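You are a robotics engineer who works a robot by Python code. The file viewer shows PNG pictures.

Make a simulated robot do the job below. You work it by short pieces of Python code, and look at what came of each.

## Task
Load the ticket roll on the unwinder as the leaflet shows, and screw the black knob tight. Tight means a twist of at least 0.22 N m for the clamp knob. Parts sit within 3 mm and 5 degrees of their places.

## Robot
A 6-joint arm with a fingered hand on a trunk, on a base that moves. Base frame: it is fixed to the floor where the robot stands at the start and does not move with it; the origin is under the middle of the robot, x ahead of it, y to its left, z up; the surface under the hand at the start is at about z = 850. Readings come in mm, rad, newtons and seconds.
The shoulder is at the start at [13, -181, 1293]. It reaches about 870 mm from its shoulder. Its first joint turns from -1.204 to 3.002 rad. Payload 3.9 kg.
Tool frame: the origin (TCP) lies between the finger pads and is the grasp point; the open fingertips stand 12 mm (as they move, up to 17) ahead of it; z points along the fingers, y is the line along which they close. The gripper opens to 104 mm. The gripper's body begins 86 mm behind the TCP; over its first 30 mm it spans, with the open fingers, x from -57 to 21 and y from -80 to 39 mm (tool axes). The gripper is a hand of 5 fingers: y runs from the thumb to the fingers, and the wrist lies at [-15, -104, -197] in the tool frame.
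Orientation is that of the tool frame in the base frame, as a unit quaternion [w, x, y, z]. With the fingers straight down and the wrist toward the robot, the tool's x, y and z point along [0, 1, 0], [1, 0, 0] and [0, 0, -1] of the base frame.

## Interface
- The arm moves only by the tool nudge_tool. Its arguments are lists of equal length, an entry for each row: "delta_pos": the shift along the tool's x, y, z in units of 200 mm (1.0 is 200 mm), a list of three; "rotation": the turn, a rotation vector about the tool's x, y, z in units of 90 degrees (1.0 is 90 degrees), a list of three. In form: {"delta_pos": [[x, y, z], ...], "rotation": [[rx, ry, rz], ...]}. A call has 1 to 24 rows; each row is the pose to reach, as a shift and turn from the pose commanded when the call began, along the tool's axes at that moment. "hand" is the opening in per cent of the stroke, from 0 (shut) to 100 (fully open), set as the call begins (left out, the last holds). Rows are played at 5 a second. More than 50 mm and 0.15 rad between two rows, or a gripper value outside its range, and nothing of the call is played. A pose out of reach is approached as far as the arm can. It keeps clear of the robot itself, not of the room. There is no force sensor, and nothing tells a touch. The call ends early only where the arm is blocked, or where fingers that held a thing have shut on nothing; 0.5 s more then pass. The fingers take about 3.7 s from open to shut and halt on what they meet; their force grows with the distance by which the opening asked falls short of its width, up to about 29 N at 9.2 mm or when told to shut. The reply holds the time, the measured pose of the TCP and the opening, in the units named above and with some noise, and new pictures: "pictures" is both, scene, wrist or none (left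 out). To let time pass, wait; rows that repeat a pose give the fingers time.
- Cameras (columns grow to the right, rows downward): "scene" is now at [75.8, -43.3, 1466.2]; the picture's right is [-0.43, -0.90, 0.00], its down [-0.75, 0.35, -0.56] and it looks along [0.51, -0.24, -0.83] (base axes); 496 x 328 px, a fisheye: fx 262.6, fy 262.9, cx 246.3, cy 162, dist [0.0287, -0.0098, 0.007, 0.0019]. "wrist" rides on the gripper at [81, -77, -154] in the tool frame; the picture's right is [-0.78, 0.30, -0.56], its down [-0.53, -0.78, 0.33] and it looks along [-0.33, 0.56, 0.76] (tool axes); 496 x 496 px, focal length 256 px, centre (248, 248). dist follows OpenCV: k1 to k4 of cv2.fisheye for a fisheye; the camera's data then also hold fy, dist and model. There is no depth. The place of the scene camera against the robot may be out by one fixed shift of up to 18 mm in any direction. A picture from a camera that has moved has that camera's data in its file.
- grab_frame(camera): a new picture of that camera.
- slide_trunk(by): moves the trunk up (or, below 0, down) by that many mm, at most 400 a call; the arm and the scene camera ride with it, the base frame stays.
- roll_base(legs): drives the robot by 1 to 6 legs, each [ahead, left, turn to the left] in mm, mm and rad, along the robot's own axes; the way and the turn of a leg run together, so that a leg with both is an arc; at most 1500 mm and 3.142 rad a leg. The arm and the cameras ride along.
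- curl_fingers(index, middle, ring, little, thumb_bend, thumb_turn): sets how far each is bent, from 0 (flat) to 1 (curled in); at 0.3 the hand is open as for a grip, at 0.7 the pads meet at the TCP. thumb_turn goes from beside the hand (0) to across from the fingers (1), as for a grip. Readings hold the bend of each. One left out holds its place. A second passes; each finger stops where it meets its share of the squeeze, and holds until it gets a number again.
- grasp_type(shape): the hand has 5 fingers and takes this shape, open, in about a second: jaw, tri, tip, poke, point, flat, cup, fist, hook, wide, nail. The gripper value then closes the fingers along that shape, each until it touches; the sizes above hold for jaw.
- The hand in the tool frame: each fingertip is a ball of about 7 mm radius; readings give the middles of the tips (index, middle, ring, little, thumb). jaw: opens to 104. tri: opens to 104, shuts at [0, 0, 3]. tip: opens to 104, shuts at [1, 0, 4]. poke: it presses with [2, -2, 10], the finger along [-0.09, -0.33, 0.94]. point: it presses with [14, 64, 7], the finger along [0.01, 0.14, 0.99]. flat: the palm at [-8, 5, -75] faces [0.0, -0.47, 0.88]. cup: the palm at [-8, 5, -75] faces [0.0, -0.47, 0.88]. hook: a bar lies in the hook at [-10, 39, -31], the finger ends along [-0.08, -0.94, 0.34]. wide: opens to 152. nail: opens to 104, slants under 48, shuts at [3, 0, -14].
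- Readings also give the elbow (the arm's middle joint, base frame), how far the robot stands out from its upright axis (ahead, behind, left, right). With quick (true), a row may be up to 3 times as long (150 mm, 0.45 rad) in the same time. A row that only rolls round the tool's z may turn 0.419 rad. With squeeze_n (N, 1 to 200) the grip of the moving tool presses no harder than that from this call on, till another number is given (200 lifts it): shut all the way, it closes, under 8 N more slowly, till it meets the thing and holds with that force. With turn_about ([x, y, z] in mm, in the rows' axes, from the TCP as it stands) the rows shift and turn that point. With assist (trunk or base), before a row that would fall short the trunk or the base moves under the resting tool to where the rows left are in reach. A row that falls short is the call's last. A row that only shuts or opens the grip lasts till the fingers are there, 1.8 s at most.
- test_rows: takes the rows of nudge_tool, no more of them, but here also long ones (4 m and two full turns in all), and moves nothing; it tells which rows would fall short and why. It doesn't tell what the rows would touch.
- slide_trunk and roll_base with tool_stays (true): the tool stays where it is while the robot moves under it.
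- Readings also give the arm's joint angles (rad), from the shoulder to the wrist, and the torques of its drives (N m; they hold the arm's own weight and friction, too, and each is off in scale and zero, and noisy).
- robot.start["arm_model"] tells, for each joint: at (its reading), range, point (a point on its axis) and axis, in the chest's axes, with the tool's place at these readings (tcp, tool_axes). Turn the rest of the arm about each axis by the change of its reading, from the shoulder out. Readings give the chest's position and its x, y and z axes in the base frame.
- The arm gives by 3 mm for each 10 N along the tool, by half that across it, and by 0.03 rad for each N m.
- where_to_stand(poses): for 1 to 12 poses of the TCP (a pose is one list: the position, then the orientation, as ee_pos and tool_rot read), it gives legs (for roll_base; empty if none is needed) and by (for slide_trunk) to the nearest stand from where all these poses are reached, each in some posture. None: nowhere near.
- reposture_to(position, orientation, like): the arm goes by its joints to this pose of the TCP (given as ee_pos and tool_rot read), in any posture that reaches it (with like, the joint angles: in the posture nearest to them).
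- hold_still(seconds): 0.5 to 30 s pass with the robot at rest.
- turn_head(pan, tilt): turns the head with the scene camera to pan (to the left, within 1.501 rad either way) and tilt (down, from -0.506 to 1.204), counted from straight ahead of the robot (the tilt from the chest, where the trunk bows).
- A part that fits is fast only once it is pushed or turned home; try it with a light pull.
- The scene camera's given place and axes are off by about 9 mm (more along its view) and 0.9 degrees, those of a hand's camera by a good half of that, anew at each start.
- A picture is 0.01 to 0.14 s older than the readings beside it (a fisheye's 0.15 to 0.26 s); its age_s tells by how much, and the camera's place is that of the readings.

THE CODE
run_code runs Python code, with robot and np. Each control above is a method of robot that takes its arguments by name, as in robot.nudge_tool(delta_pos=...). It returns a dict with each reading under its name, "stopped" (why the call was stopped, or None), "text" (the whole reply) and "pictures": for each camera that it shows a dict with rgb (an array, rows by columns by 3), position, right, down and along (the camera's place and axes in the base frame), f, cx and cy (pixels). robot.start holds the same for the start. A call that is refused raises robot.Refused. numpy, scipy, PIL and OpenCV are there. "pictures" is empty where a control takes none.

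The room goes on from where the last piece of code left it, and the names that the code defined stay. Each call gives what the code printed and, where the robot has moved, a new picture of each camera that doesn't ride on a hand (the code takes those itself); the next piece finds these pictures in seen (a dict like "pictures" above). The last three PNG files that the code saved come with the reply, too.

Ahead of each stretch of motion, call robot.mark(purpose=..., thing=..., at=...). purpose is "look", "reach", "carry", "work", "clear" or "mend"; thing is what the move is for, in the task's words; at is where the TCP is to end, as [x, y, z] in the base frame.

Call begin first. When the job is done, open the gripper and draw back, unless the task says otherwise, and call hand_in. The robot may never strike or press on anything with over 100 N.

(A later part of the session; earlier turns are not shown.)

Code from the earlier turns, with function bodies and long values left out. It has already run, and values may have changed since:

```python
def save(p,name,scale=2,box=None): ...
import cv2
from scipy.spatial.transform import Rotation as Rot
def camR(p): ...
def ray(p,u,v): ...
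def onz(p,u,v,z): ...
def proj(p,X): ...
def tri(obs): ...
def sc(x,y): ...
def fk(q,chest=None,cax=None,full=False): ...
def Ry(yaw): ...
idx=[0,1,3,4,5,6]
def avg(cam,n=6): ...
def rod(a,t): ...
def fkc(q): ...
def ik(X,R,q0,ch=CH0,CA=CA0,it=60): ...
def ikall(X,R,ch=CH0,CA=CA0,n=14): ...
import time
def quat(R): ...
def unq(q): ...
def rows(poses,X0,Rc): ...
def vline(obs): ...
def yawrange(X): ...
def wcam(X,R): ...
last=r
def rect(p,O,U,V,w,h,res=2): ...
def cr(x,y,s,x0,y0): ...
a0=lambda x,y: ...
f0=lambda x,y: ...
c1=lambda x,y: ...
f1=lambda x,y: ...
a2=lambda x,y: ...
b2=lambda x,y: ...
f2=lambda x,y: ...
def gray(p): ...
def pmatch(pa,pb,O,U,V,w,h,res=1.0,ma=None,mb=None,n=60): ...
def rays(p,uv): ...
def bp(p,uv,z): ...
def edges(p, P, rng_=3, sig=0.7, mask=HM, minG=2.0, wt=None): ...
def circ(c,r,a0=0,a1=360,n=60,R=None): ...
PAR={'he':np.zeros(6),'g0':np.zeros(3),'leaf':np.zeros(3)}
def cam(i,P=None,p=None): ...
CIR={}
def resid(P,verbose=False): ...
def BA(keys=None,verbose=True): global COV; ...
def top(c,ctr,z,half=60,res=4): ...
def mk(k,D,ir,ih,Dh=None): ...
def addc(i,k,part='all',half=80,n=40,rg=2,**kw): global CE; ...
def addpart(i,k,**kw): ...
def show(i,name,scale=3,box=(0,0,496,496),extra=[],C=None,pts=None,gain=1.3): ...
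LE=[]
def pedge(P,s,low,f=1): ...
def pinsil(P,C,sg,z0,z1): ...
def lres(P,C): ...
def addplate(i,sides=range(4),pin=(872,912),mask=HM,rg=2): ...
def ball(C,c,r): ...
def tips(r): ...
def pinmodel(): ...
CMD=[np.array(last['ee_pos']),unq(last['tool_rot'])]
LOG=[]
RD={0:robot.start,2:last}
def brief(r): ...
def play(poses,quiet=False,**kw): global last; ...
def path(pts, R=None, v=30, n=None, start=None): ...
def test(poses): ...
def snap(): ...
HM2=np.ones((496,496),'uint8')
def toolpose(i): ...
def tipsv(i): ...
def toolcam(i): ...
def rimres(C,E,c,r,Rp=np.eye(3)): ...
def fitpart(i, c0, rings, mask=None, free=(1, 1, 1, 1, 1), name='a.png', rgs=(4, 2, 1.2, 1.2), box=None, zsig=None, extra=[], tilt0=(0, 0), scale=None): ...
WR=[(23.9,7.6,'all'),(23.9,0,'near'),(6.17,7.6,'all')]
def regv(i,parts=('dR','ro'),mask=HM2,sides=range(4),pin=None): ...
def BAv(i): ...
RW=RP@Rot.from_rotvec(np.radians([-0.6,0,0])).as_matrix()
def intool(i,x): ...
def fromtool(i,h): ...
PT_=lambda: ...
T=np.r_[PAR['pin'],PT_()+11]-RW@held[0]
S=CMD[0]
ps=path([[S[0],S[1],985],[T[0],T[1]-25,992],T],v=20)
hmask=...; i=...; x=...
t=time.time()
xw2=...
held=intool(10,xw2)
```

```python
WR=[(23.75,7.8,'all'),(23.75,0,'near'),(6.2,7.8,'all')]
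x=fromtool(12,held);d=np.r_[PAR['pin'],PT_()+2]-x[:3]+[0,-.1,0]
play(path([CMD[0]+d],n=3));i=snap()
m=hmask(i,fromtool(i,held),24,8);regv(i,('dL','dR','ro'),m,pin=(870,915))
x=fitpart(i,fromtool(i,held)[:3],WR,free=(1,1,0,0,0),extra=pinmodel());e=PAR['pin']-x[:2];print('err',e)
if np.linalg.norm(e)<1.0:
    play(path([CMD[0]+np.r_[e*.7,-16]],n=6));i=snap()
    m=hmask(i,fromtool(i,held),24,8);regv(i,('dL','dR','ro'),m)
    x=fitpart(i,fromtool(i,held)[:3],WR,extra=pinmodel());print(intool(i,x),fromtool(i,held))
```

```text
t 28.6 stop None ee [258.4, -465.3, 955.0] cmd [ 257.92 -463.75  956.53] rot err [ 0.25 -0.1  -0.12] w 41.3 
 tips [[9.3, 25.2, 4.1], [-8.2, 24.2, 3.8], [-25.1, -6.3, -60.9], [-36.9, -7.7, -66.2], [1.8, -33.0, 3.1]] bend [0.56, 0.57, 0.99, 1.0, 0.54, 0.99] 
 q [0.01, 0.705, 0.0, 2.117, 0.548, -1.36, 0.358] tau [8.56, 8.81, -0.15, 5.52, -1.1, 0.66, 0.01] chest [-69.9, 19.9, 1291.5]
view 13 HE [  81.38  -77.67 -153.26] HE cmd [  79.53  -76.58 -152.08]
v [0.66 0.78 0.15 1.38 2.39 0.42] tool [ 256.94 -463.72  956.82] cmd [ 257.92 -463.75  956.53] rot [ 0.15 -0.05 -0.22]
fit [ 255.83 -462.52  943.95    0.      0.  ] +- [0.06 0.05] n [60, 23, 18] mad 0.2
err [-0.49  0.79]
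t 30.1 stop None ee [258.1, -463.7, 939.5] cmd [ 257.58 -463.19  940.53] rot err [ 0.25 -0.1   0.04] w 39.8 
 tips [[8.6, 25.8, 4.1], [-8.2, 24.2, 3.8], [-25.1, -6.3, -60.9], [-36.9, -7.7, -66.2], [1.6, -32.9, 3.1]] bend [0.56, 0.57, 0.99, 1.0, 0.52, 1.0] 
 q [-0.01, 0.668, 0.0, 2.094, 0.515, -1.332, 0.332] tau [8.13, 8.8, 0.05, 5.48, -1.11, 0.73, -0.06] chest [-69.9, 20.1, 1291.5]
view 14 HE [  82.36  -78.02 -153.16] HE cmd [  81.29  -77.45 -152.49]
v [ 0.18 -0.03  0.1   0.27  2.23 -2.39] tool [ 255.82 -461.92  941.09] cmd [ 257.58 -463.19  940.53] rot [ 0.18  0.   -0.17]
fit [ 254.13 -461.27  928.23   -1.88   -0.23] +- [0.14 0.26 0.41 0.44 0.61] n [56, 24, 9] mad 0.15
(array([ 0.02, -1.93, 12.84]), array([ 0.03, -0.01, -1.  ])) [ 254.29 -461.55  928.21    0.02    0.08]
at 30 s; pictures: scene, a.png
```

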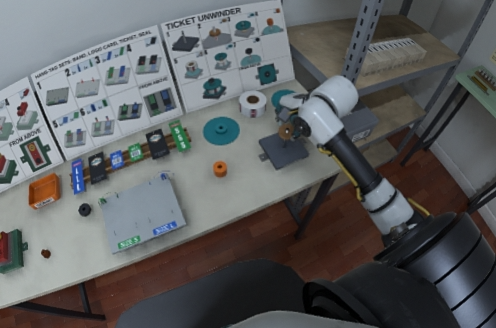

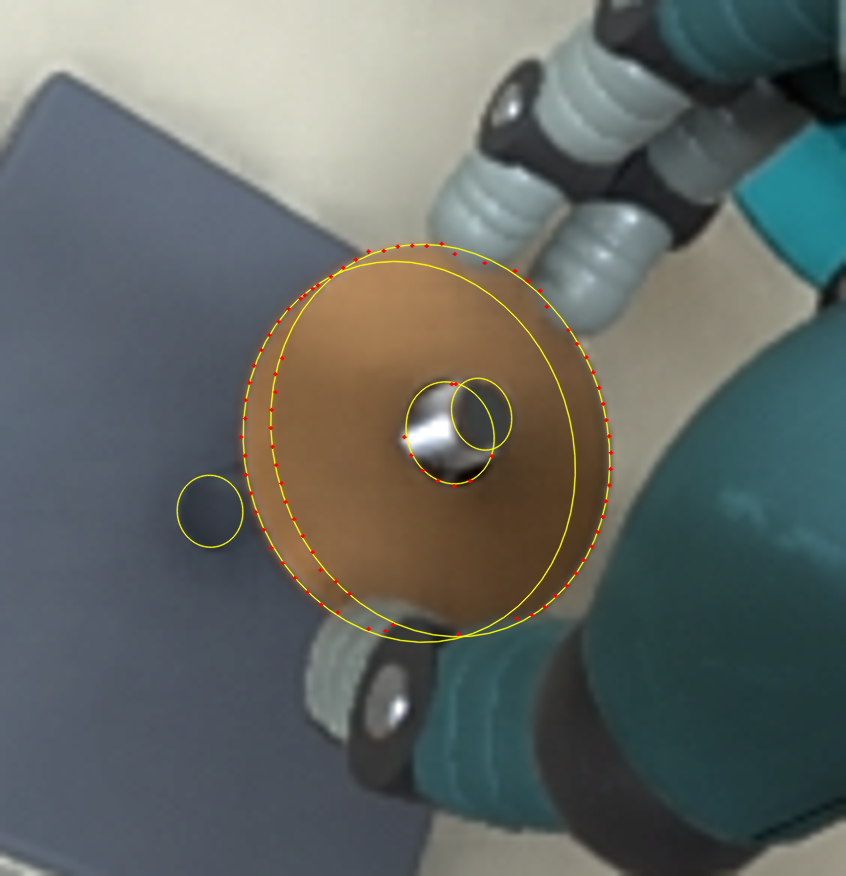

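```python
T=CMD[0]+[.6,0,-64.6]
play(path([T],v=9));i=snap()
m=hmask(i,fromtool(i,held),24,8);regv(i,('dL','dR','ro'),m)
x=fitpart(i,fromtool(i,held)[:3],WR,extra=pinmodel(),box=(170,200,370,390));print(intool(i,x),fromtool(i,held),PAR['zt']+PAR['Dp'][2])
```

```text
t 32.1 stop None ee [259.9, -462.5, 879.7] cmd [ 258.18 -463.19  875.93] rot err [ 0.06 -0.23 -0.06] w 40.7 
 tips [[10.1, 23.8, 4.2], [-8.7, 24.1, 2.6], [-25.1, -6.3, -60.9], [-36.9, -7.7, -66.2], [-0.3, -33.2, 2.1]] bend [0.57, 0.58, 0.99, 1.0, 0.53, 1.0] 
 q [-0.038, 0.538, 0.0, 1.958, 0.424, -1.206, 0.215] tau [5.76, 6.4, 0.25, 3.44, -0.49, 0.23, -0.12] chest [-71.0, 20.3, 1292.8]
view 15 HE [  81.01  -78.02 -151.51] HE cmd [  81.95  -77.02 -155.18]
v [0.1  0.1  0.73 0.47 3.64 1.42] tool [ 257.28 -461.57  880.11] cmd [ 258.18 -463.19  875.93] rot [ 0.06 -0.11 -0.13]
fit [ 254.63 -460.75  867.52    0.2     1.02] +- [0.14 0.26 0.4  0.4  0.48] n [59, 21, 12] mad 0.13
(array([-0.11, -2.92, 12.56]), array([ 0.  ,  0.03, -1.  ])) [ 255.77 -461.23  867.24   -0.1    -0.02] [863.86]
at 32 s; pictures: scene, a.png
```

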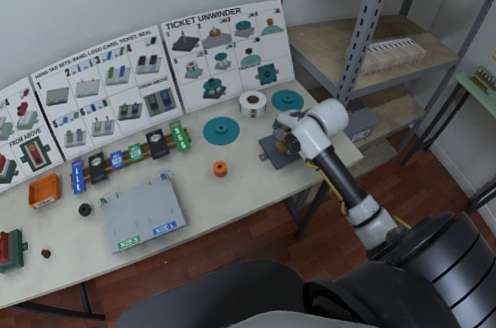

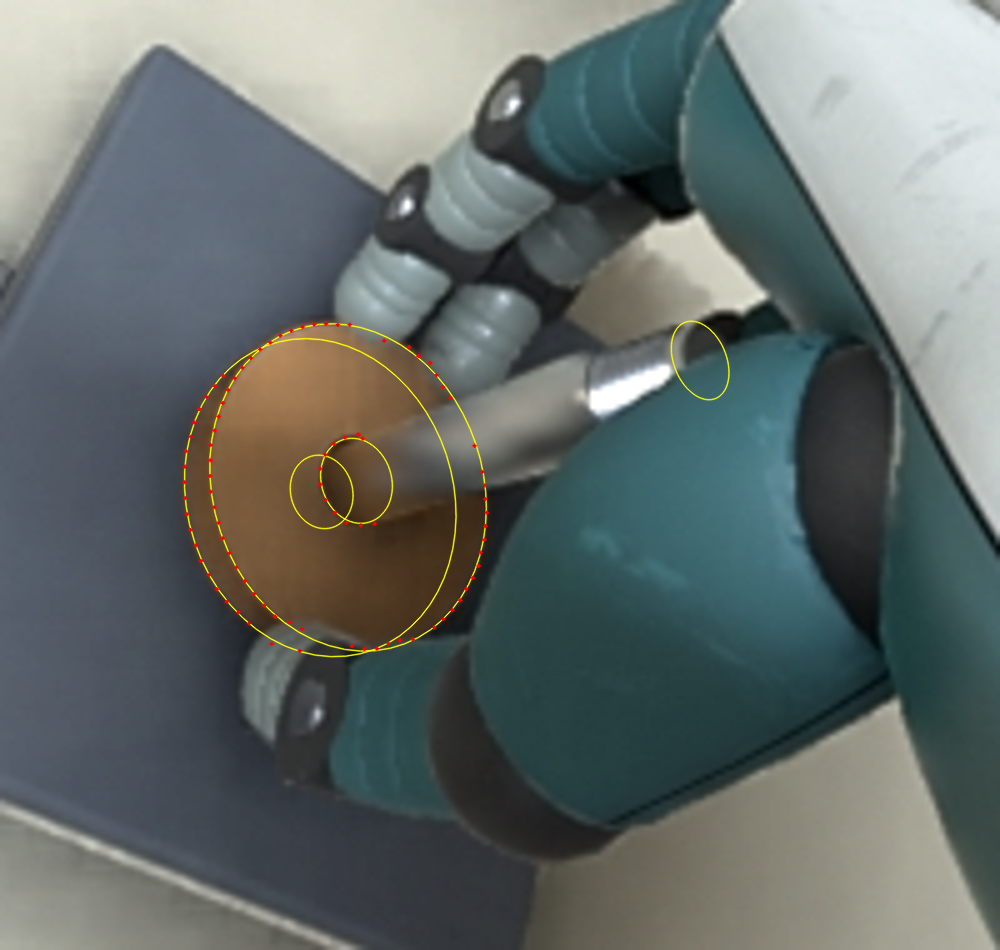

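```python
ZP=867.3
print('post',vline([(cam(0),595/2,912/2),(cam(0),700/2,953/2),(cam(3),590/2,750/2),(cam(3),720/2,765/2)]))
def joints(ps):
    q=np.array(last['joint angles']);ch=np.array(last['chest position']);CA=np.array(last['chest axes']).T;out=[]
    for X,R in ps:
        q,e=ik(X,R,q,ch,CA);x,r,P,A=fkc(q);out.append((q,e,ch+CA@P[2],ch+CA@P[4]))
    return out
def tilt(R): return R@Rot.from_rotvec(np.radians([-0.6,0,0])).as_matrix()
OFF=np.array([-1.0,.7,0])
RG=tilt(Ry(-30));G=np.r_[PAR['dR'],888]-RG@[0,-.5,0]-OFF;S=CMD[0].copy()
ps=[(S+[0,0,4],RW)]*2+path([[S[0],S[1],960],[S[0]+10,S[1]-15,1020],[G[0],G[1],970],G],RG,v=26,start=(S+[0,0,4],RW))
for (X,R),(q,e,el,wr) in list(zip(ps,joints(ps)))[2:]: print(X,'pin top in tool',R.T@(np.r_[PAR['pin'],942]-X),'wr',wr,round(e,1))
test(ps)
```

```text
-92.23632758057411
-91.88242636821279
-93.49422805173532
-93.77714655088654
post [315.58 857.55]
[ 258.26 -463.32  890.79] pin top in tool [  0.53  -2.75 -51.24] wr [ 152.71 -442.01 1086.89] 0.2
[ 258.88 -464.21  906.99] pin top in tool [  1.12  -3.81 -35.06] wr [ 153.64 -442.02 1103.15] 0.0
[ 261.16 -467.39  927.29] pin top in tool [  3.25  -7.29 -14.78] wr [ 156.21 -443.88 1123.46] 0.0
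[ 267.31 -475.86  949.09] pin top in tool [  8.76 -16.39   6.92] wr [ 162.71 -450.8  1145.25] 0.0
[ 279.32 -492.25  966.47] pin top in tool [ 19.04 -34.08  24.11] wr [ 175.15 -465.47 1162.63] 0.0
[ 295.59 -514.31  974.7 ] pin top in tool [ 32.2 -58.2  32.1] wr [ 191.9  -485.71 1170.86] 0.0
[ 313.21 -538.1   974.81] pin top in tool [ 45.49 -84.67  31.93] wr [ 210.04 -507.63 1170.97] 0.0
[ 330.53 -561.44  969.07] pin top in tool [  57.55 -111.11   25.91] wr [ 227.93 -529.11 1165.23] 0.0
[ 346.61 -583.05  959.05] pin top in tool [  67.76 -136.03   15.62] wr [ 244.58 -548.93 1155.2 ] 0.0
[ 360.62 -601.87  945.79] pin top in tool [  75.74 -158.11    2.14] wr [ 259.17 -566.08 1141.95] 0.0
[ 371.76 -616.8   930.26] pin top in tool [  81.26 -175.93  -13.58] wr [ 270.85 -579.51 1126.42] 0.0
[ 379.23 -626.82  913.81] pin top in tool [  84.15 -188.17  -30.16] wr [ 278.8  -588.25 1109.97] 0.0
[ 382.79 -631.59  898.77] pin top in tool [  84.67 -194.28  -45.27] wr [ 282.75 -592.03 1094.92] 0.0
[ 383.53 -632.58  888.01] pin top in tool [  83.87 -195.87  -56.05] wr [ 283.76 -592.37 1084.16] 0.0
every row is in reach
at 32 s; pictures: scene
```

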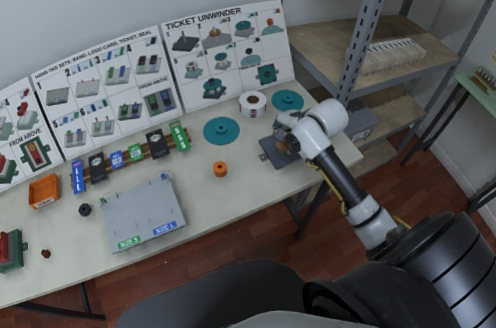

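```python
robot.mark(purpose='clear',thing='washer',at=(S+[0,0,4]).round().tolist())
play([(S+[0,0,2],RW)]*2,hand=52,quiet=True)
robot.mark(purpose='reach',thing='lower teal disc',at=[*G[:2].round(),865])
play(ps[2:]);i=snap();regv(i,('dR','ro'),sides=[])
DR=[(56.77,2.4,'far'),(56.77,0,'near'),(18.48,14.6,'all'),(6.2,14.6,'all')]
def tb(i): return [ball(cam(i),t,rr) for t,rr in zip(tipsv(i)[[0,1,4]],(6.4,6.4,8.))]
x=fitpart(i,np.r_[PAR['dR'],PAR['zt']],DR,mask=HM2,extra=tb(i));print(intool(i,x))
save(avg('scene'),'b.png',8,(240,40,370,180))
```

```text
t 36.8 stop None ee [384.9, -631.9, 887.8] cmd [ 383.53 -632.58  888.01] rot err [-0.3   0.18  0.1 ] w 54.7 
 tips [[8.8, 33.3, 3.6], [-8.1, 34.0, 2.3], [-25.1, -7.7, -55.5], [-37.0, -7.3, -62.4], [-0.2, -34.7, 2.7]] bend [0.49, 0.5, 0.95, 0.96, 0.49, 1.0] 
 q [0.702, 0.436, 0.0, 0.958, 0.365, -1.031, -0.061] tau [17.21, 7.66, -0.57, 7.03, -0.75, 0.63, 0.02] chest [-68.9, 19.8, 1293.5]
view 16 HE [  80.7   -77.77 -152.3 ] HE cmd [  82.75  -77.06 -151.61]
v [ 0.14 -0.07 -0.52 -0.38 -0.21 -1.1 ] tool [ 383.36 -630.93  887.82] cmd [ 383.53 -632.58  888.01] rot [-0.23 -0.01  0.  ]
fit [ 382.16 -631.8   849.11   -0.1    -0.08] +- [0.04 0.07 0.13 0.14 0.15] n [44, 51, 54, 18] mad 0.1
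(array([-1.22, -1.09, 38.71]), array([-0.  ,  0.01, -1.  ]))
at 37 s; pictures: scene, a.png, b.png
```

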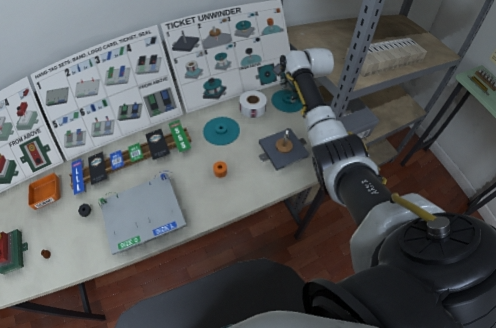

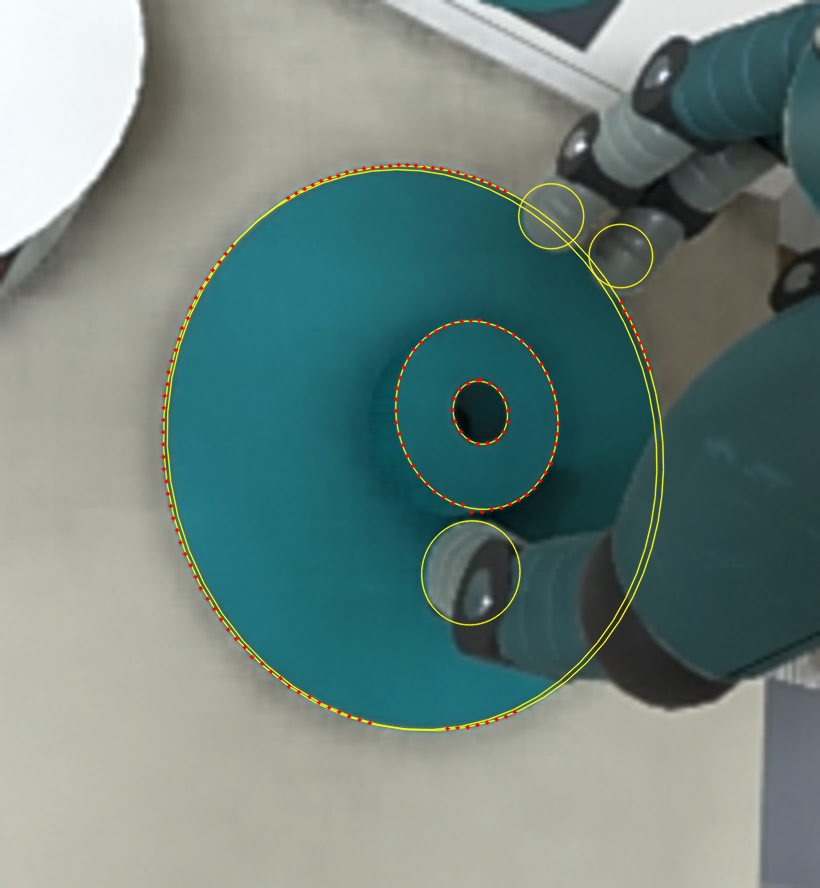

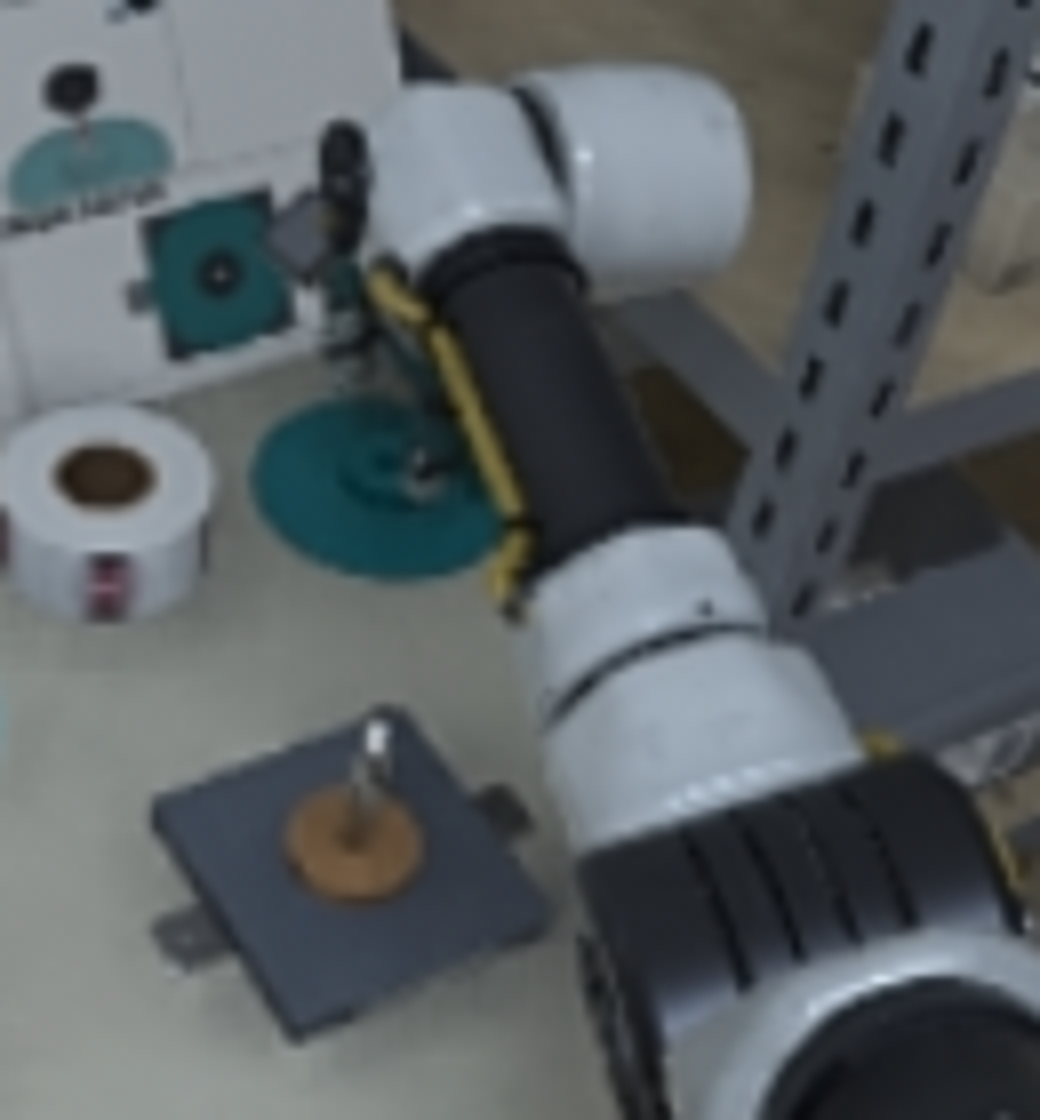

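```python
X,R=toolpose(i);G=CMD[0]+(np.r_[PAR['dR'],864.6]-RG@[0,-1,0]-X)
play(path([G],v=9),hand=45,quiet=True)
play([(G,RG)],hand=0,squeeze_n=5);i=snap();regv(i,('ro',),sides=[])
x=fitpart(i,np.r_[PAR['dR'],PAR['zt']],DR,extra=tb(i));held=intool(i,x);print(held);print(tipsv(i)[[0,1,4]]-x[:3])
```

```text
t 39.6 stop None ee [384.2, -635.2, 865.9] cmd [ 383.14 -633.79  864.8 ] rot err [-0.3   0.18  0.16] w 29.1 
 tips [[9.0, 21.0, 4.0], [-9.2, 18.9, 4.4], [-25.6, -7.0, -59.9], [-35.9, -7.1, -64.5], [0.4, -24.9, 3.3]] bend [0.59, 0.61, 0.98, 0.99, 0.57, 1.0] 
 q [0.719, 0.426, 0.0, 0.862, 0.37, -0.958, -0.094] tau [16.34, 6.81, -0.29, 5.49, -0.56, 0.52, -0.03] chest [-69.3, 19.4, 1292.1]
view 17 HE [  80.91  -78.45 -152.51] HE cmd [  80.91  -77.03 -153.12]
v [ 0.41  0.03 -0.54 -0.66 -0.79 -0.01] tool [ 382.16 -633.37  865.88] cmd [ 383.14 -633.79  864.8 ] rot [-0.15  0.15  0.14]
fit [ 382.72 -632.13  849.39   -0.09   -0.04] +- [0.03 0.06 0.1  0.12 0.11] n [76, 50, 51, 18] mad 0.11
(array([ 1.41, -0.29, 16.48]), array([-0.  ,  0.01, -1.  ]))
[[ 22.17  -3.92  12.66]
 [ 11.28 -18.66  12.3 ]
 [-21.92  11.48  12.95]]
at 40 s; pictures: scene, a.png
```

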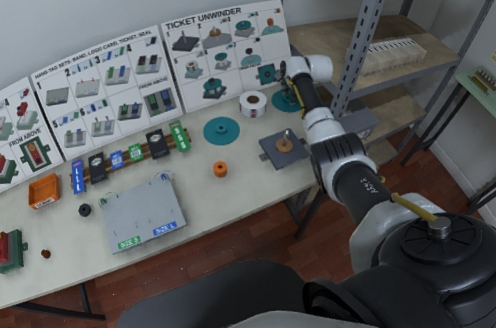

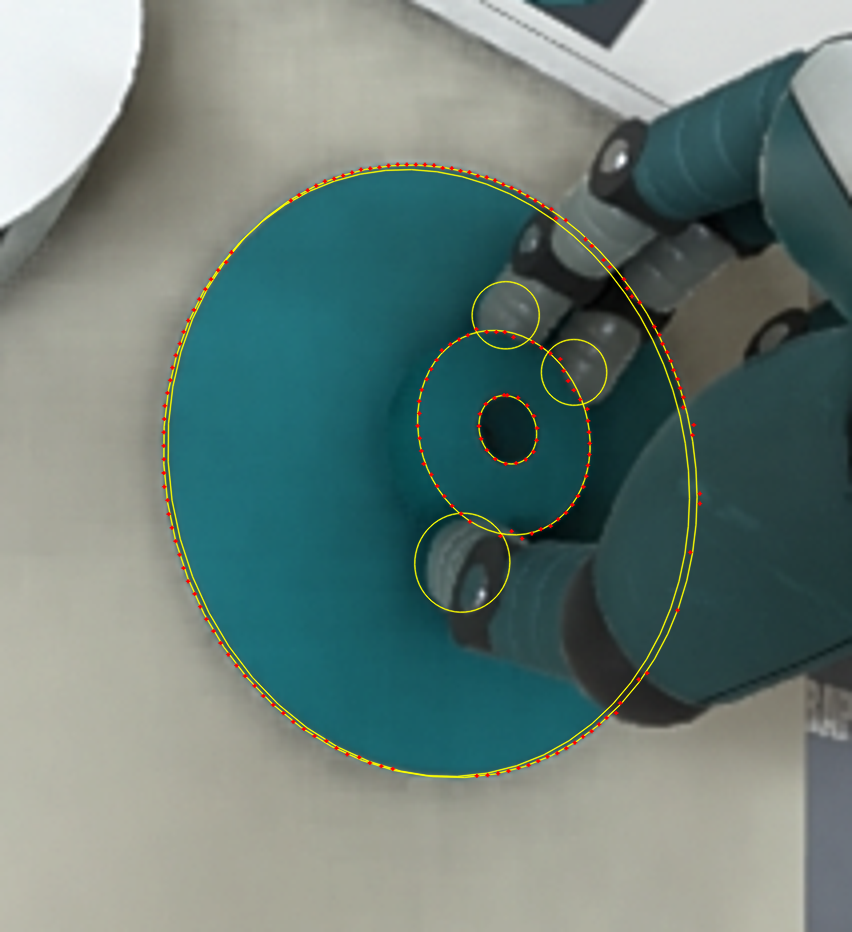

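```python
robot.mark(purpose='carry',thing='lower teal disc',at=[*PAR['pin'].round(),892])
r=play(path([CMD[0]+[0,0,14]],n=3));i=snap();regv(i,('ro',),sides=[])
x=fitpart(i,fromtool(i,held)[:3],DR,extra=tb(i));h2=intool(i,x);print(h2)
def level(R,h):
    n=R@h[1];return Rot.from_rotvec(np.cross(n,[0,0,1.])).as_matrix()@R
def clear(ps,h,r):
    P=np.array([CMD[0]+CMD[1]@h[0]]+[X+R@h[0] for X,R in ps]);P=np.vstack([np.linspace(a,b,8) for a,b in zip(P[:-1],P[1:])])
    k=np.linalg.norm(P[:,:2]-PAR['pin'],axis=1)<r+14;return (P[k,2]-PT_()).min()
if not r['stopped'] and np.linalg.norm(h2[0]-held[0])<2.5:
    held=h2;RT=level(RW,held);T=np.r_[PAR['pin'],PT_()+8]-RT@held[0]-[-1.2,1.1,0];S=CMD[0].copy()
    ps=path([[S[0],S[1],985],[T[0]+45,T[1]-60,1000],[T[0]+5,T[1]-6,985],T],RT,v=24);c=clear(ps,held,57);print(len(ps),c)
    if c>7 and test(ps):
        play(ps);i=snap();m=hmask(i,fromtool(i,held),57,3);regv(i,('dL','ro'),m)
        x=fitpart(i,fromtool(i,held)[:3],DR,extra=pinmodel(),box=(0,0,496,496));print(intool(i,x),PAR['pin']-x[:2])
```

```text
t 40.8 stop None ee [381.9, -634.5, 877.9] cmd [ 383.14 -633.79  878.8 ] rot err [-0.4   0.12  0.16] w 28.2 
 tips [[9.0, 21.0, 4.0], [-8.2, 19.0, 4.1], [-25.0, -5.9, -64.5], [-37.6, -5.5, -68.9], [0.4, -24.9, 3.3]] bend [0.59, 0.61, 1.0, 1.0, 0.57, 1.0] 
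 q [0.705, 0.436, 0.0, 0.922, 0.37, -1.0, -0.077] tau [18.15, 7.04, -0.03, 6.79, -0.73, 0.79, -0.02] chest [-69.4, 19.5, 1291.7]
view 18 HE [  80.62  -76.61 -153.01] HE cmd [  80.24  -77.82 -151.43]
v [ 0.34  0.39 -0.79 -0.53 -0.74  0.13] tool [ 381.24 -633.72  878.32] cmd [ 383.14 -633.79  878.8 ] rot [-0.34  0.07  0.09]
fit [ 382.18 -633.19  861.26   -2.25    0.41] +- [0.04 0.08 0.13 0.15 0.13] n [69, 50, 50, 18] mad 0.2
(array([ 1.02,  0.34, 17.06]), array([ 0.03, -0.  , -1.  ]))
13 8.0
every row is in reach
t 44.5 stop None ee [256.9, -464.4, 965.8] cmd [ 255.73 -464.2   966.78] rot err [-0.13 -0.13 -0.21] w 27.4 
 tips [[9.0, 21.0, 4.0], [-8.2, 19.0, 4.1], [-25.0, -5.9, -64.5], [-37.6, -5.5, -68.9], [0.4, -24.9, 3.3]] bend [0.59, 0.6, 1.0, 1.0, 0.58, 1.0] 
 q [0.01, 0.764, 0.0, 2.133, 0.614, -1.356, 0.407] tau [9.23, 9.49, -0.26, 4.56, -1.17, 0.64, -0.05] chest [-71.4, 20.2, 1292.0]
view 19 HE [  81.11  -75.56 -154.15] HE cmd [  81.76  -74.54 -152.83]
v [-1.15  0.45 -0.39  1.57  3.99 -0.8 ] tool [ 255.43 -463.6   967.6 ] cmd [ 255.73 -464.2   966.78] rot [-0.03 -0.01 -0.26]
fit [ 256.11 -461.29  951.05    1.67   -0.12] +- [0.05 0.07 0.13 0.11 0.13] n [78, 47, 46, 18] mad 0.15
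(array([ 1.89, -0.11, 16.62]), array([ 0.  ,  0.01, -1.  ])) [-0.77 -0.44]
at 44 s; pictures: scene, a.png
```

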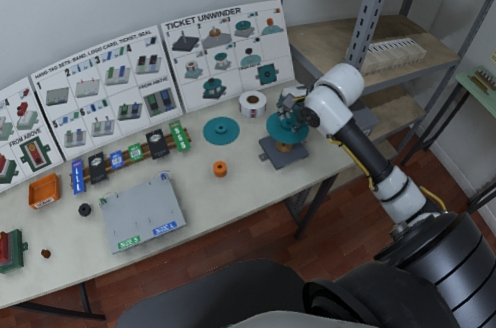

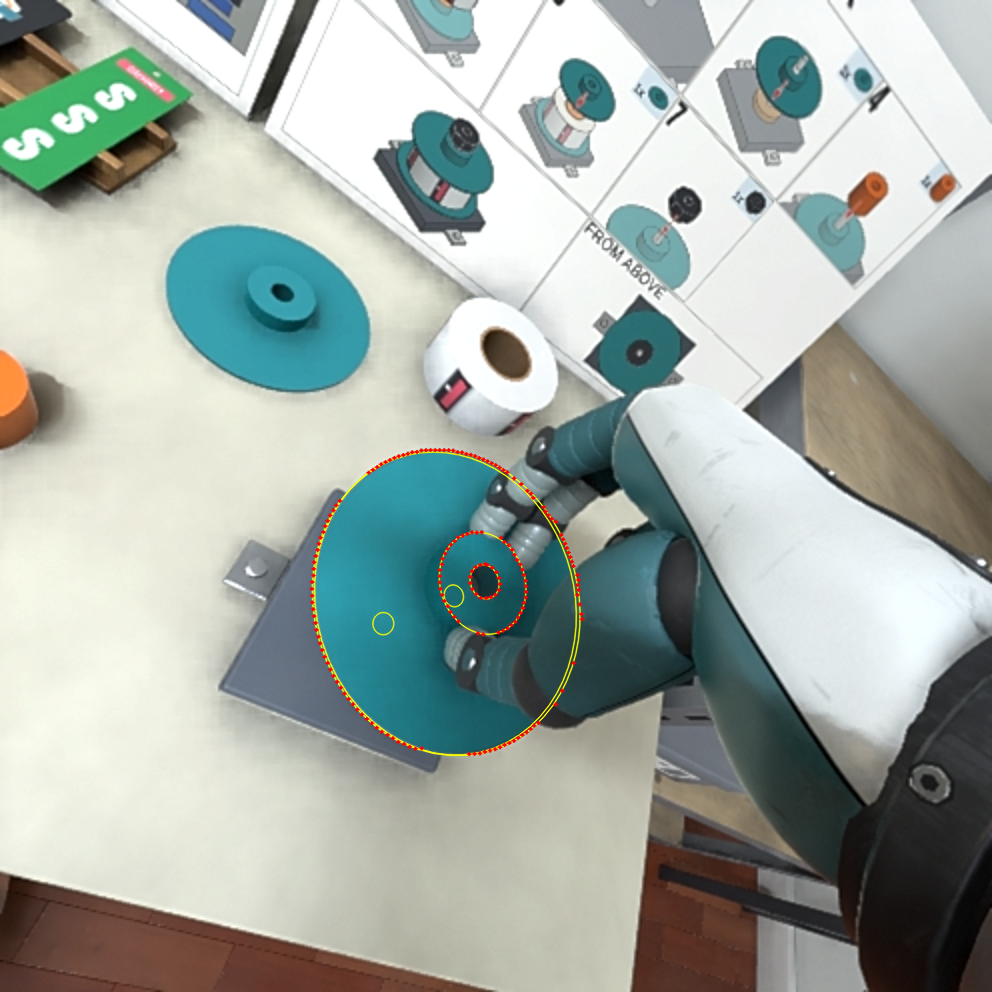

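```python
PIN=np.array([255.0,-461.4])
def aim(i,h,P,lev=True):
    # commanded pose that brings the held part's underside middle to P, level
    X,R=toolpose(i);Rn=level(R,h) if lev else R
    return CMD[0]+(np.array(P)-Rn@h[0]-X),Rn@R.T@CMD[1]
held=intool(i,x);T1,RT=aim(i,held,np.r_[PIN,PT_()+2.5])
ps=path([T1],RT,n=2)+[(T1-[0,0,d],RT) for d in(2.5,5,8,12,16,20)]
play(ps);i=snap();m=hmask(i,fromtool(i,held),57,3);regv(i,('dL','ro'),m)
x=fitpart(i,fromtool(i,held)[:3],DR,extra=pinmodel());print(intool(i,x),PIN-x[:2])
```

```text
t 46.4 stop None ee [256.3, -464.0, 938.1] cmd [ 254.65 -463.83  940.04] rot err [ 0.11 -0.01 -0.21] w 27.4 
 tips [[9.0, 21.0, 4.0], [-8.2, 19.0, 4.1], [-25.0, -5.9, -64.5], [-37.6, -5.5, -68.9], [0.4, -24.9, 3.3]] bend [0.59, 0.6, 1.0, 1.0, 0.58, 1.0] 
 q [-0.012, 0.681, 0.0, 2.096, 0.527, -1.333, 0.339] tau [8.11, 8.66, -0.42, 5.6, -1.07, 0.79, 0.06] chest [-71.4, 20.3, 1292.0]
view 20 HE [  80.92  -78.85 -154.17] HE cmd [  81.31  -76.86 -152.39]
v [ 0.94  0.05  0.41 -0.49  0.35 -0.9 ] tool [ 253.81 -462.66  940.71] cmd [ 254.65 -463.83  940.04] rot [ 0.2   0.11 -0.25]
fit [ 254.45 -460.8   924.01    0.18    0.08] +- [0.04 0.07 0.13 0.14 0.12] n [77, 45, 46, 9] mad 0.11
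(array([ 1.86, -0.07, 16.72]), array([ 0.  ,  0.01, -1.  ])) [ 0.55 -0.6 ]
at 46 s; pictures: scene, a.png
```

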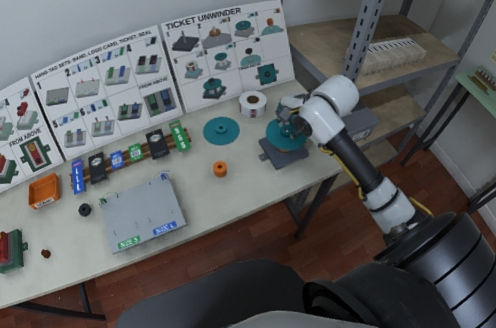

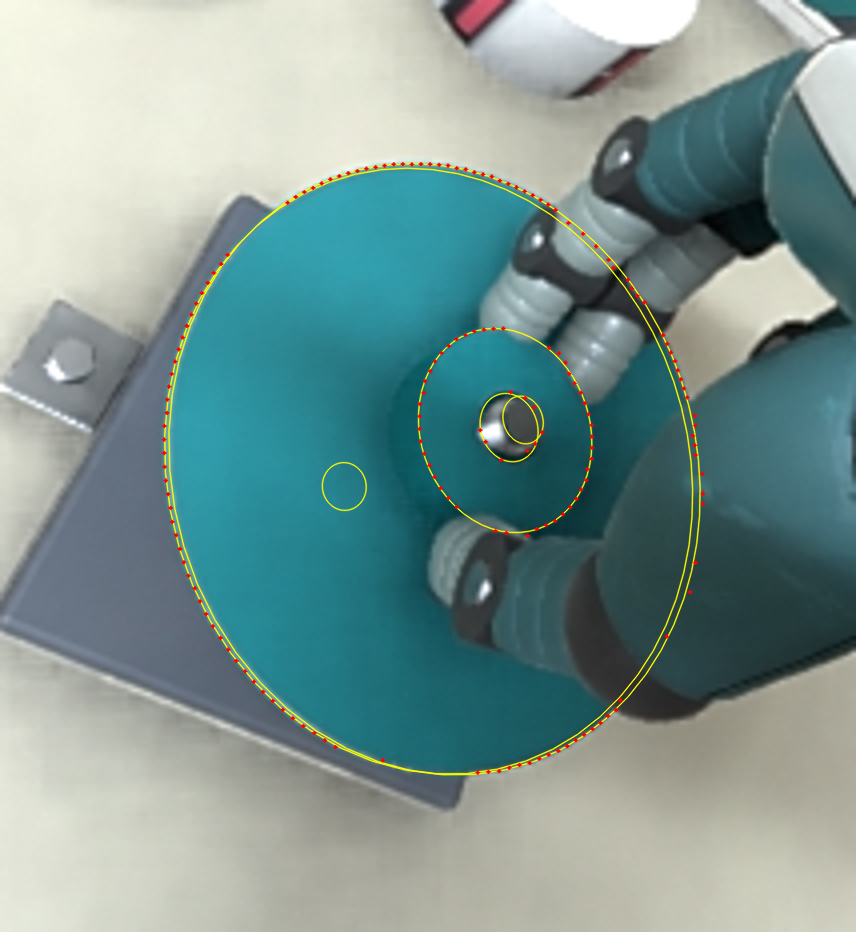

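```python
held=intool(i,x)
play(path([CMD[0]+[0,0,-49.8]],v=10));i=snap();m=hmask(i,fromtool(i,held),57,3);regv(i,('dL','ro'),m,sides=[])
x=fitpart(i,fromtool(i,held)[:3],DR,extra=pinmodel());print(intool(i,x),PIN-x[:2])
# the orange spacer in the views so far
for j in(1,12,19):
    print(j,proj(cam(j),CIR['co_t'](PAR)[0]))
show(19,'b.png',8,(0,150,70,250),extra=[circ(*CIR['co_t'](PAR)),circ(*CIR['co_b'](PAR))],gain=1)
show(1,'c.png',8,(10,440,110,496),extra=[circ(*CIR['co_t'](PAR)),circ(*CIR['co_b'](PAR))])
```

```text
t 47.9 stop None ee [256.2, -464.4, 889.9] cmd [ 254.65 -463.83  890.24] rot err [ 0.23  0.22 -0.21] w 28.9 
 tips [[9.0, 21.0, 4.0], [-8.2, 19.0, 4.1], [-25.0, -5.9, -64.5], [-37.6, -5.5, -68.9], [1.5, -24.7, 3.0]] bend [0.59, 0.61, 1.0, 1.0, 0.56, 1.0] 
 q [-0.04, 0.578, 0.0, 1.99, 0.454, -1.237, 0.246] tau [8.21, 8.06, -0.26, 6.77, -0.99, 0.74, -0.02] chest [-71.4, 20.4, 1292.0]
view 21 HE [  81.27  -77.29 -152.45] HE cmd [  81.14  -74.58 -152.68]
v [-0.2   0.38 -0.44  1.25  1.38 -0.25] tool [ 254.71 -463.28  890.38] cmd [ 254.65 -463.83  890.24] rot [ 0.18  0.11 -0.28]
fit [ 255.26 -461.12  874.1     0.06    0.78] +- [0.05 0.07 0.12 0.15 0.12] n [71, 44, 44, 12] mad 0.2
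(array([ 2.13, -0.26, 16.29]), array([ 0.01,  0.02, -1.  ])) [-0.26 -0.28]
1 [[ 46.01 518.16]]
12 [[-21.37 185.23]]
19 [[-18.06 189.93]]
at 48 s; pictures: scene, a.png, b.png, c.png
```

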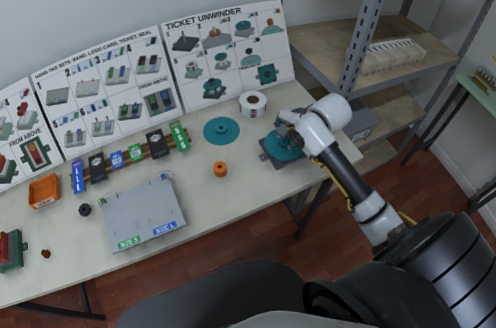

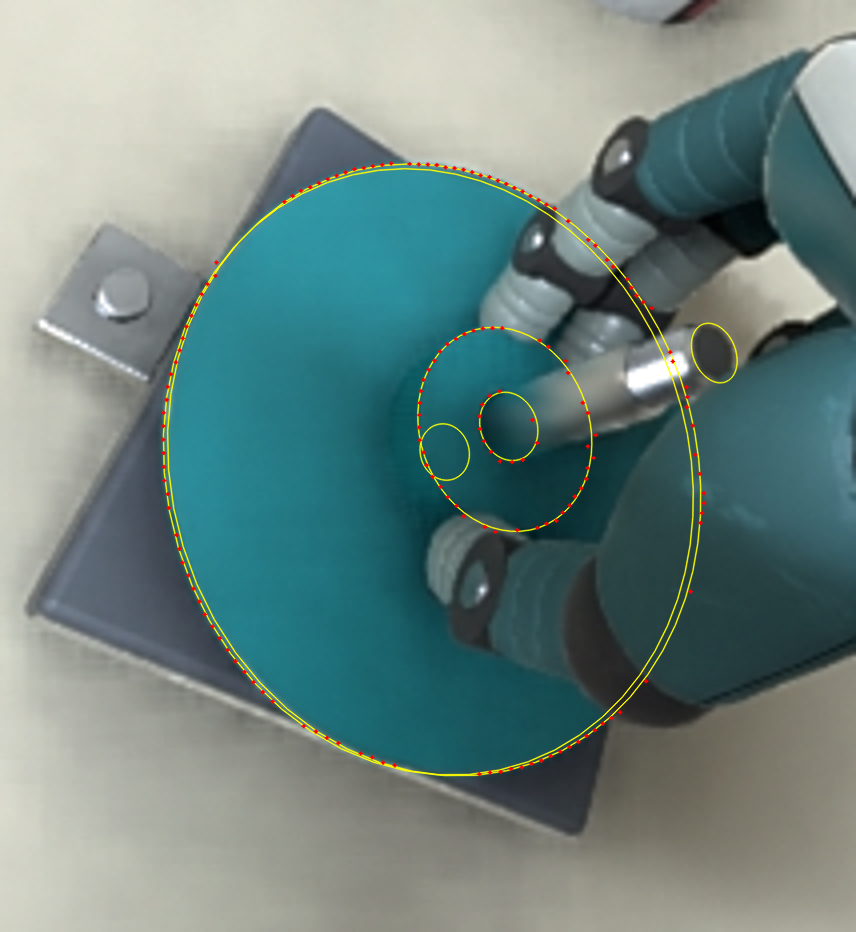

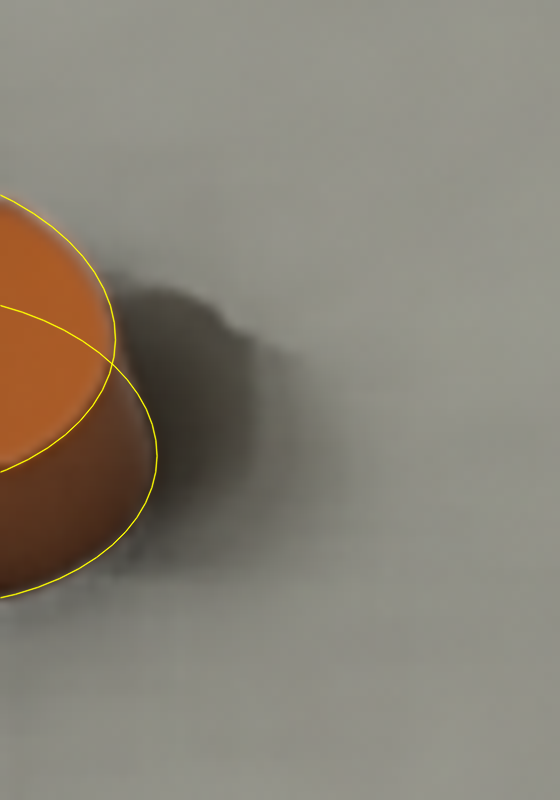

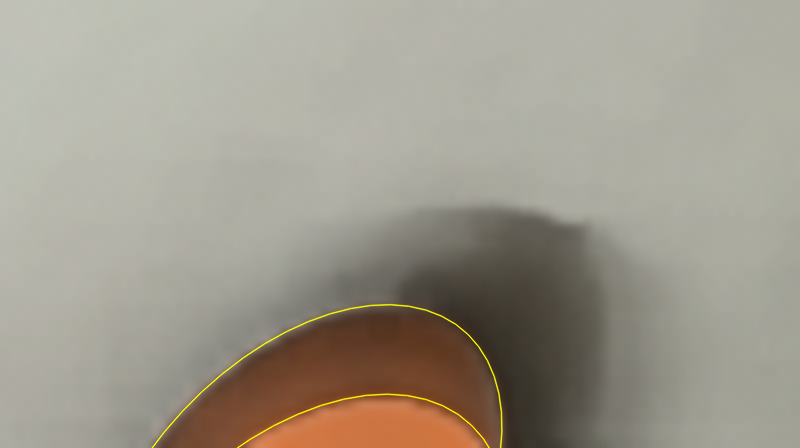

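```python
play(path([CMD[0]+[0,0,-3.2]],n=2));i=snap();m=hmask(i,fromtool(i,held),57,3);regv(i,('dL','ro'),m,sides=[])
x=fitpart(i,fromtool(i,held)[:3],DR,extra=pinmodel());print(intool(i,x),PIN-x[:2])
S=CMD[0].copy();RG=tilt(Ry(5));G=np.r_[PAR['co'],898]-RG@[0,-.5,0]-OFF
ps=path([[S[0],S[1],965],[S[0]+5,S[1]+15,1015],[G[0],G[1],975],G],RG,v=26,start=(S+[0,0,2],CMD[1]))
for (X,R),(q,e,el,wr) in list(zip(ps,joints(ps))): print(X,'pin top in tool',R.T@(np.r_[PAR['pin'],942]-X),'el',el,q[idx],round(e,1))
test(ps)
```

```text
t 48.6 stop None ee [256.2, -463.7, 889.0] cmd [ 254.65 -463.83  887.04] rot err [ 0.01 -0.07 -0.21] w 29.4 
 tips [[9.0, 21.0, 4.0], [-8.2, 19.0, 4.1], [-25.0, -5.9, -64.5], [-37.6, -5.5, -68.9], [1.5, -24.7, 3.0]] bend [0.59, 0.61, 1.0, 1.0, 0.56, 1.0] 
 q [-0.04, 0.572, 0.0, 1.988, 0.45, -1.232, 0.244] tau [7.81, 7.68, -0.22, 5.22, -0.74, 0.59, -0.06] chest [-70.8, 21.0, 1292.3]
view 22 HE [  80.86  -76.74 -153.07] HE cmd [  81.68  -75.17 -154.98]
v [-0.04 -0.24 -0.42 -0.33  0.78 -0.63] tool [ 254.84 -463.32  889.68] cmd [ 254.65 -463.83  887.04] rot [ 0.13  0.01 -0.23]
fit [ 255.29 -461.02  873.75    0.18    0.16] +- [0.05 0.08 0.12 0.16 0.12] n [72, 45, 45, 12] mad 0.19
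(array([ 2.23, -0.43, 15.94]), array([ 0.  ,  0.01, -1.  ])) [-0.29 -0.38]
[ 254.7  -463.67  900.12] pin top in tool [  2.19   0.29 -41.88] el [-139.29 -347.03 1023.33] [-0.05  0.62  2.01  0.5  -1.23  0.25] 0.0
[ 255.12 -462.51  916.85] pin top in tool [  0.9    0.16 -25.15] el [-140.8  -358.75 1032.16] [-0.04  0.67  2.04  0.54 -1.25  0.27] 0.0
[ 256.8  -458.03  937.71] pin top in tool [-3.93 -0.43 -4.3 ] el [-140.05 -370.48 1041.41] [-0.03  0.71  2.09  0.59 -1.29  0.28] 0.0
[ 261.49 -445.81  958.88] pin top in tool [-16.94  -2.57  16.81] el [-131.49 -373.43 1042.33] [ 0.01  0.71  2.14  0.62 -1.36  0.27] 0.0
[ 270.   -423.88  972.98] pin top in tool [-39.98  -7.68  30.82] el [-109.94 -357.15 1026.78] [ 0.07  0.63  2.18  0.59 -1.46  0.22] 0.0
[ 280.49 -397.07  977.45] pin top in tool [-67.66 -15.94  35.16] el [ -80.51 -323.85 1004.46] [ 0.12  0.48  2.2   0.52 -1.57  0.13] 0.0
[ 291.31 -369.54  974.7 ] pin top in tool [-95.4  -26.79  32.29] el [ -51.85 -282.21  986.62] [ 0.16  0.32  2.2   0.42 -1.65  0.02] 0.0
[ 301.62 -343.38  966.83] pin top in tool [-120.91  -39.46   24.29] el [ -29.49 -239.86  976.33] [ 0.18  0.17  2.19  0.32 -1.69 -0.09] 0.0
[ 310.83 -320.09  955.1 ] pin top in tool [-142.69  -52.86   12.43] el [ -15.43 -202.52  972.06] [ 0.18  0.05  2.16  0.23 -1.69 -0.19] 0.0
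[ 318.31 -301.19  940.47] pin top in tool [-159.46  -65.61   -2.3 ] el [  -9.21 -173.91  970.99] [ 0.17 -0.04  2.13  0.18 -1.66 -0.28] 0.0
[ 323.45 -288.22  924.26] pin top in tool [-170.08  -76.06  -18.59] el [  -9.23 -156.14  970.68] [ 0.15 -0.09  2.09  0.15 -1.62 -0.34] 0.0
[ 325.93 -281.97  908.96] pin top in tool [-174.26  -82.89  -33.93] el [ -13.08 -149.12  969.89] [ 0.13 -0.1   2.06  0.15 -1.57 -0.37] 0.0
[ 326.45 -280.68  898.01] pin top in tool [-174.16  -86.15  -44.9 ] el [ -17.48 -148.97  968.88] [ 0.12 -0.1   2.04  0.16 -1.54 -0.39] 0.0
would fall short: row 11, 12, 13 (row 11: the arm would meet the robot's body; short by 4.0 mm and 0.0 rad; another posture of the arm reaches the last pose; with assist the robot looks for a place from which the rows are in reach)
at 49 s; pictures: scene, a.png
```

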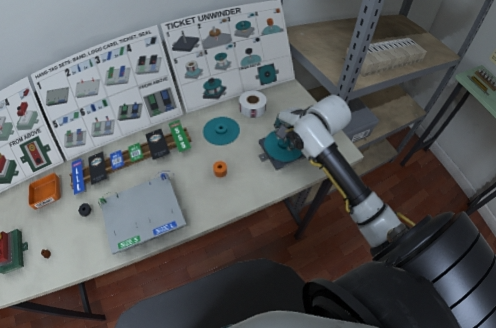

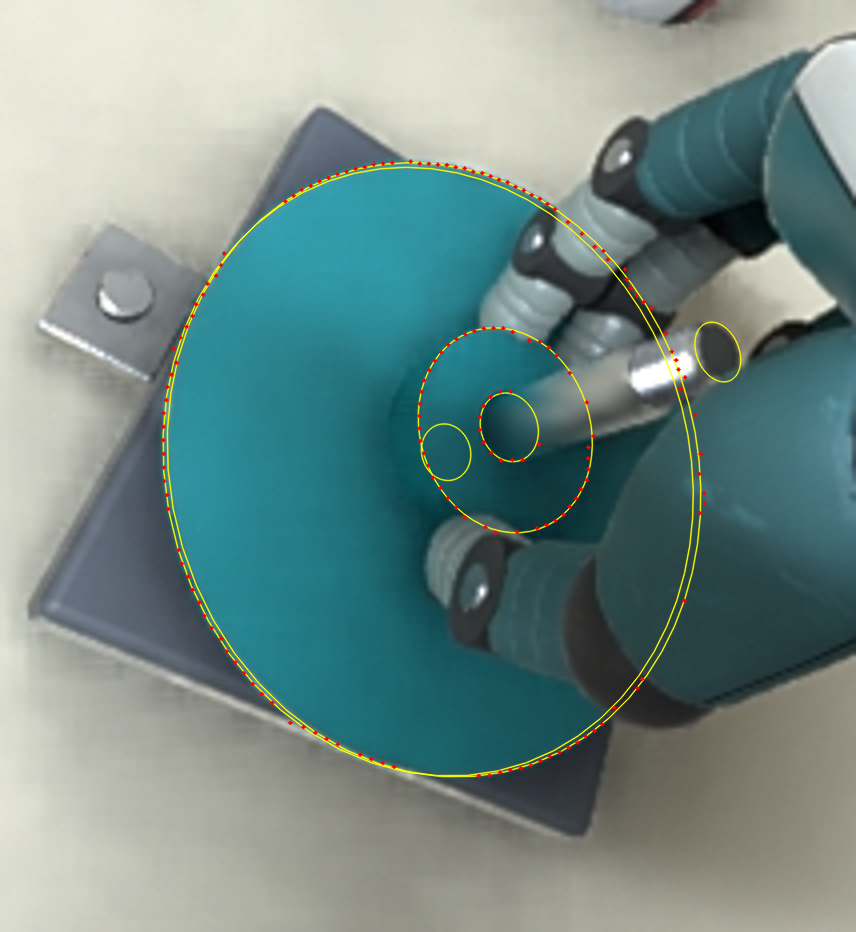

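```python
ZD1=873.8
for yaw in(20,30,40,50):
    RG=tilt(Ry(yaw));G=np.r_[PAR['co'],898]-RG@[0,-.5,0]-OFF
    ps=path([[S[0],S[1],965],[S[0]+5,S[1]+15,1015],[G[0],G[1],975],G],RG,v=26,start=(S+[0,0,2],CMD[1]))
    print(yaw,joints(ps)[-1][0])
    if test(ps+[(G-[0,0,32],RG),(G+[0,8,-32],RG),(G+[0,8,20],RG)]): break
else: raise Exception('none')
robot.mark(purpose='clear',thing='lower teal disc',at=(S+[0,0,2]).round().tolist())
play([(S+[0,0,2],CMD[1])]*2,hand=48,quiet=True)
robot.mark(purpose='reach',thing='orange spacer',at=[*G[:2].round(),870])
play(ps);i=snap();regv(i,('dL',),sides=[])
CR=[(18.4,25,'all'),(18.4,0,'near'),(6.2,25,'all')]
for it in range(2):
    addpart(i,'co',mask=None);addc(i,'co_t','all',mask=HM2);addpart(19,'co');addpart(1,'co');BA(['co','Dc'],verbose=it)
CR=[(PAR['Dc'][0],PAR['Dc'][1],'all'),(PAR['Dc'][0],0,'near'),(6.2,PAR['Dc'][1],'all')]
x=fitpart(i,np.r_[PAR['co'],PAR['zt']],CR,extra=tb(i));print(intool(i,x));show(i,'b.png',2)
```

```text
20 [ 0.16  0.01  0.    2.02  0.4  -1.61 -0.54]
every row is in reach
t 52.4 stop None ee [329.3, -284.0, 896.8] cmd [ 326.42 -280.55  898.01] rot err [ 0.04  0.11 -0.05] w 49.2 
 tips [[7.5, 31.2, 4.6], [-7.6, 31.8, 4.6], [-24.6, -7.6, -55.0], [-36.0, -7.8, -62.0], [-0.1, -32.8, 2.2]] bend [0.51, 0.51, 0.95, 0.96, 0.51, 1.0] 
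 q [0.168, 0.0, 0.0, 2.007, 0.389, -1.621, -0.546] tau [9.94, 0.75, -0.11, 7.0, -0.2, 0.67, 0.05] chest [-69.7, 21.8, 1292.8]
view 23 HE [  82.72  -77.09 -153.98] HE cmd [  78.36  -75.25 -152.99]
v [0. 0. 0. 0. 0. 0.] tool [ 327.21 -282.76  899.02] cmd [ 326.42 -280.55  898.01] rot [ 0.05  0.14 -0.04]
co [ 325.28 -279.29] +- [0.07 0.06]
Dc [18.22 27.05] +- [0.04 0.16]
fit [ 325.82 -279.12  849.51   -0.44   -0.98] +- [0.2  0.13 0.38 0.28 0.24] n [52, 22, 18] mad 0.13
(array([ 3.81, -0.48, 49.51]), array([ 0.01, -0.01, -1.  ]))
at 52 s; pictures: scene, a.png, b.png
```

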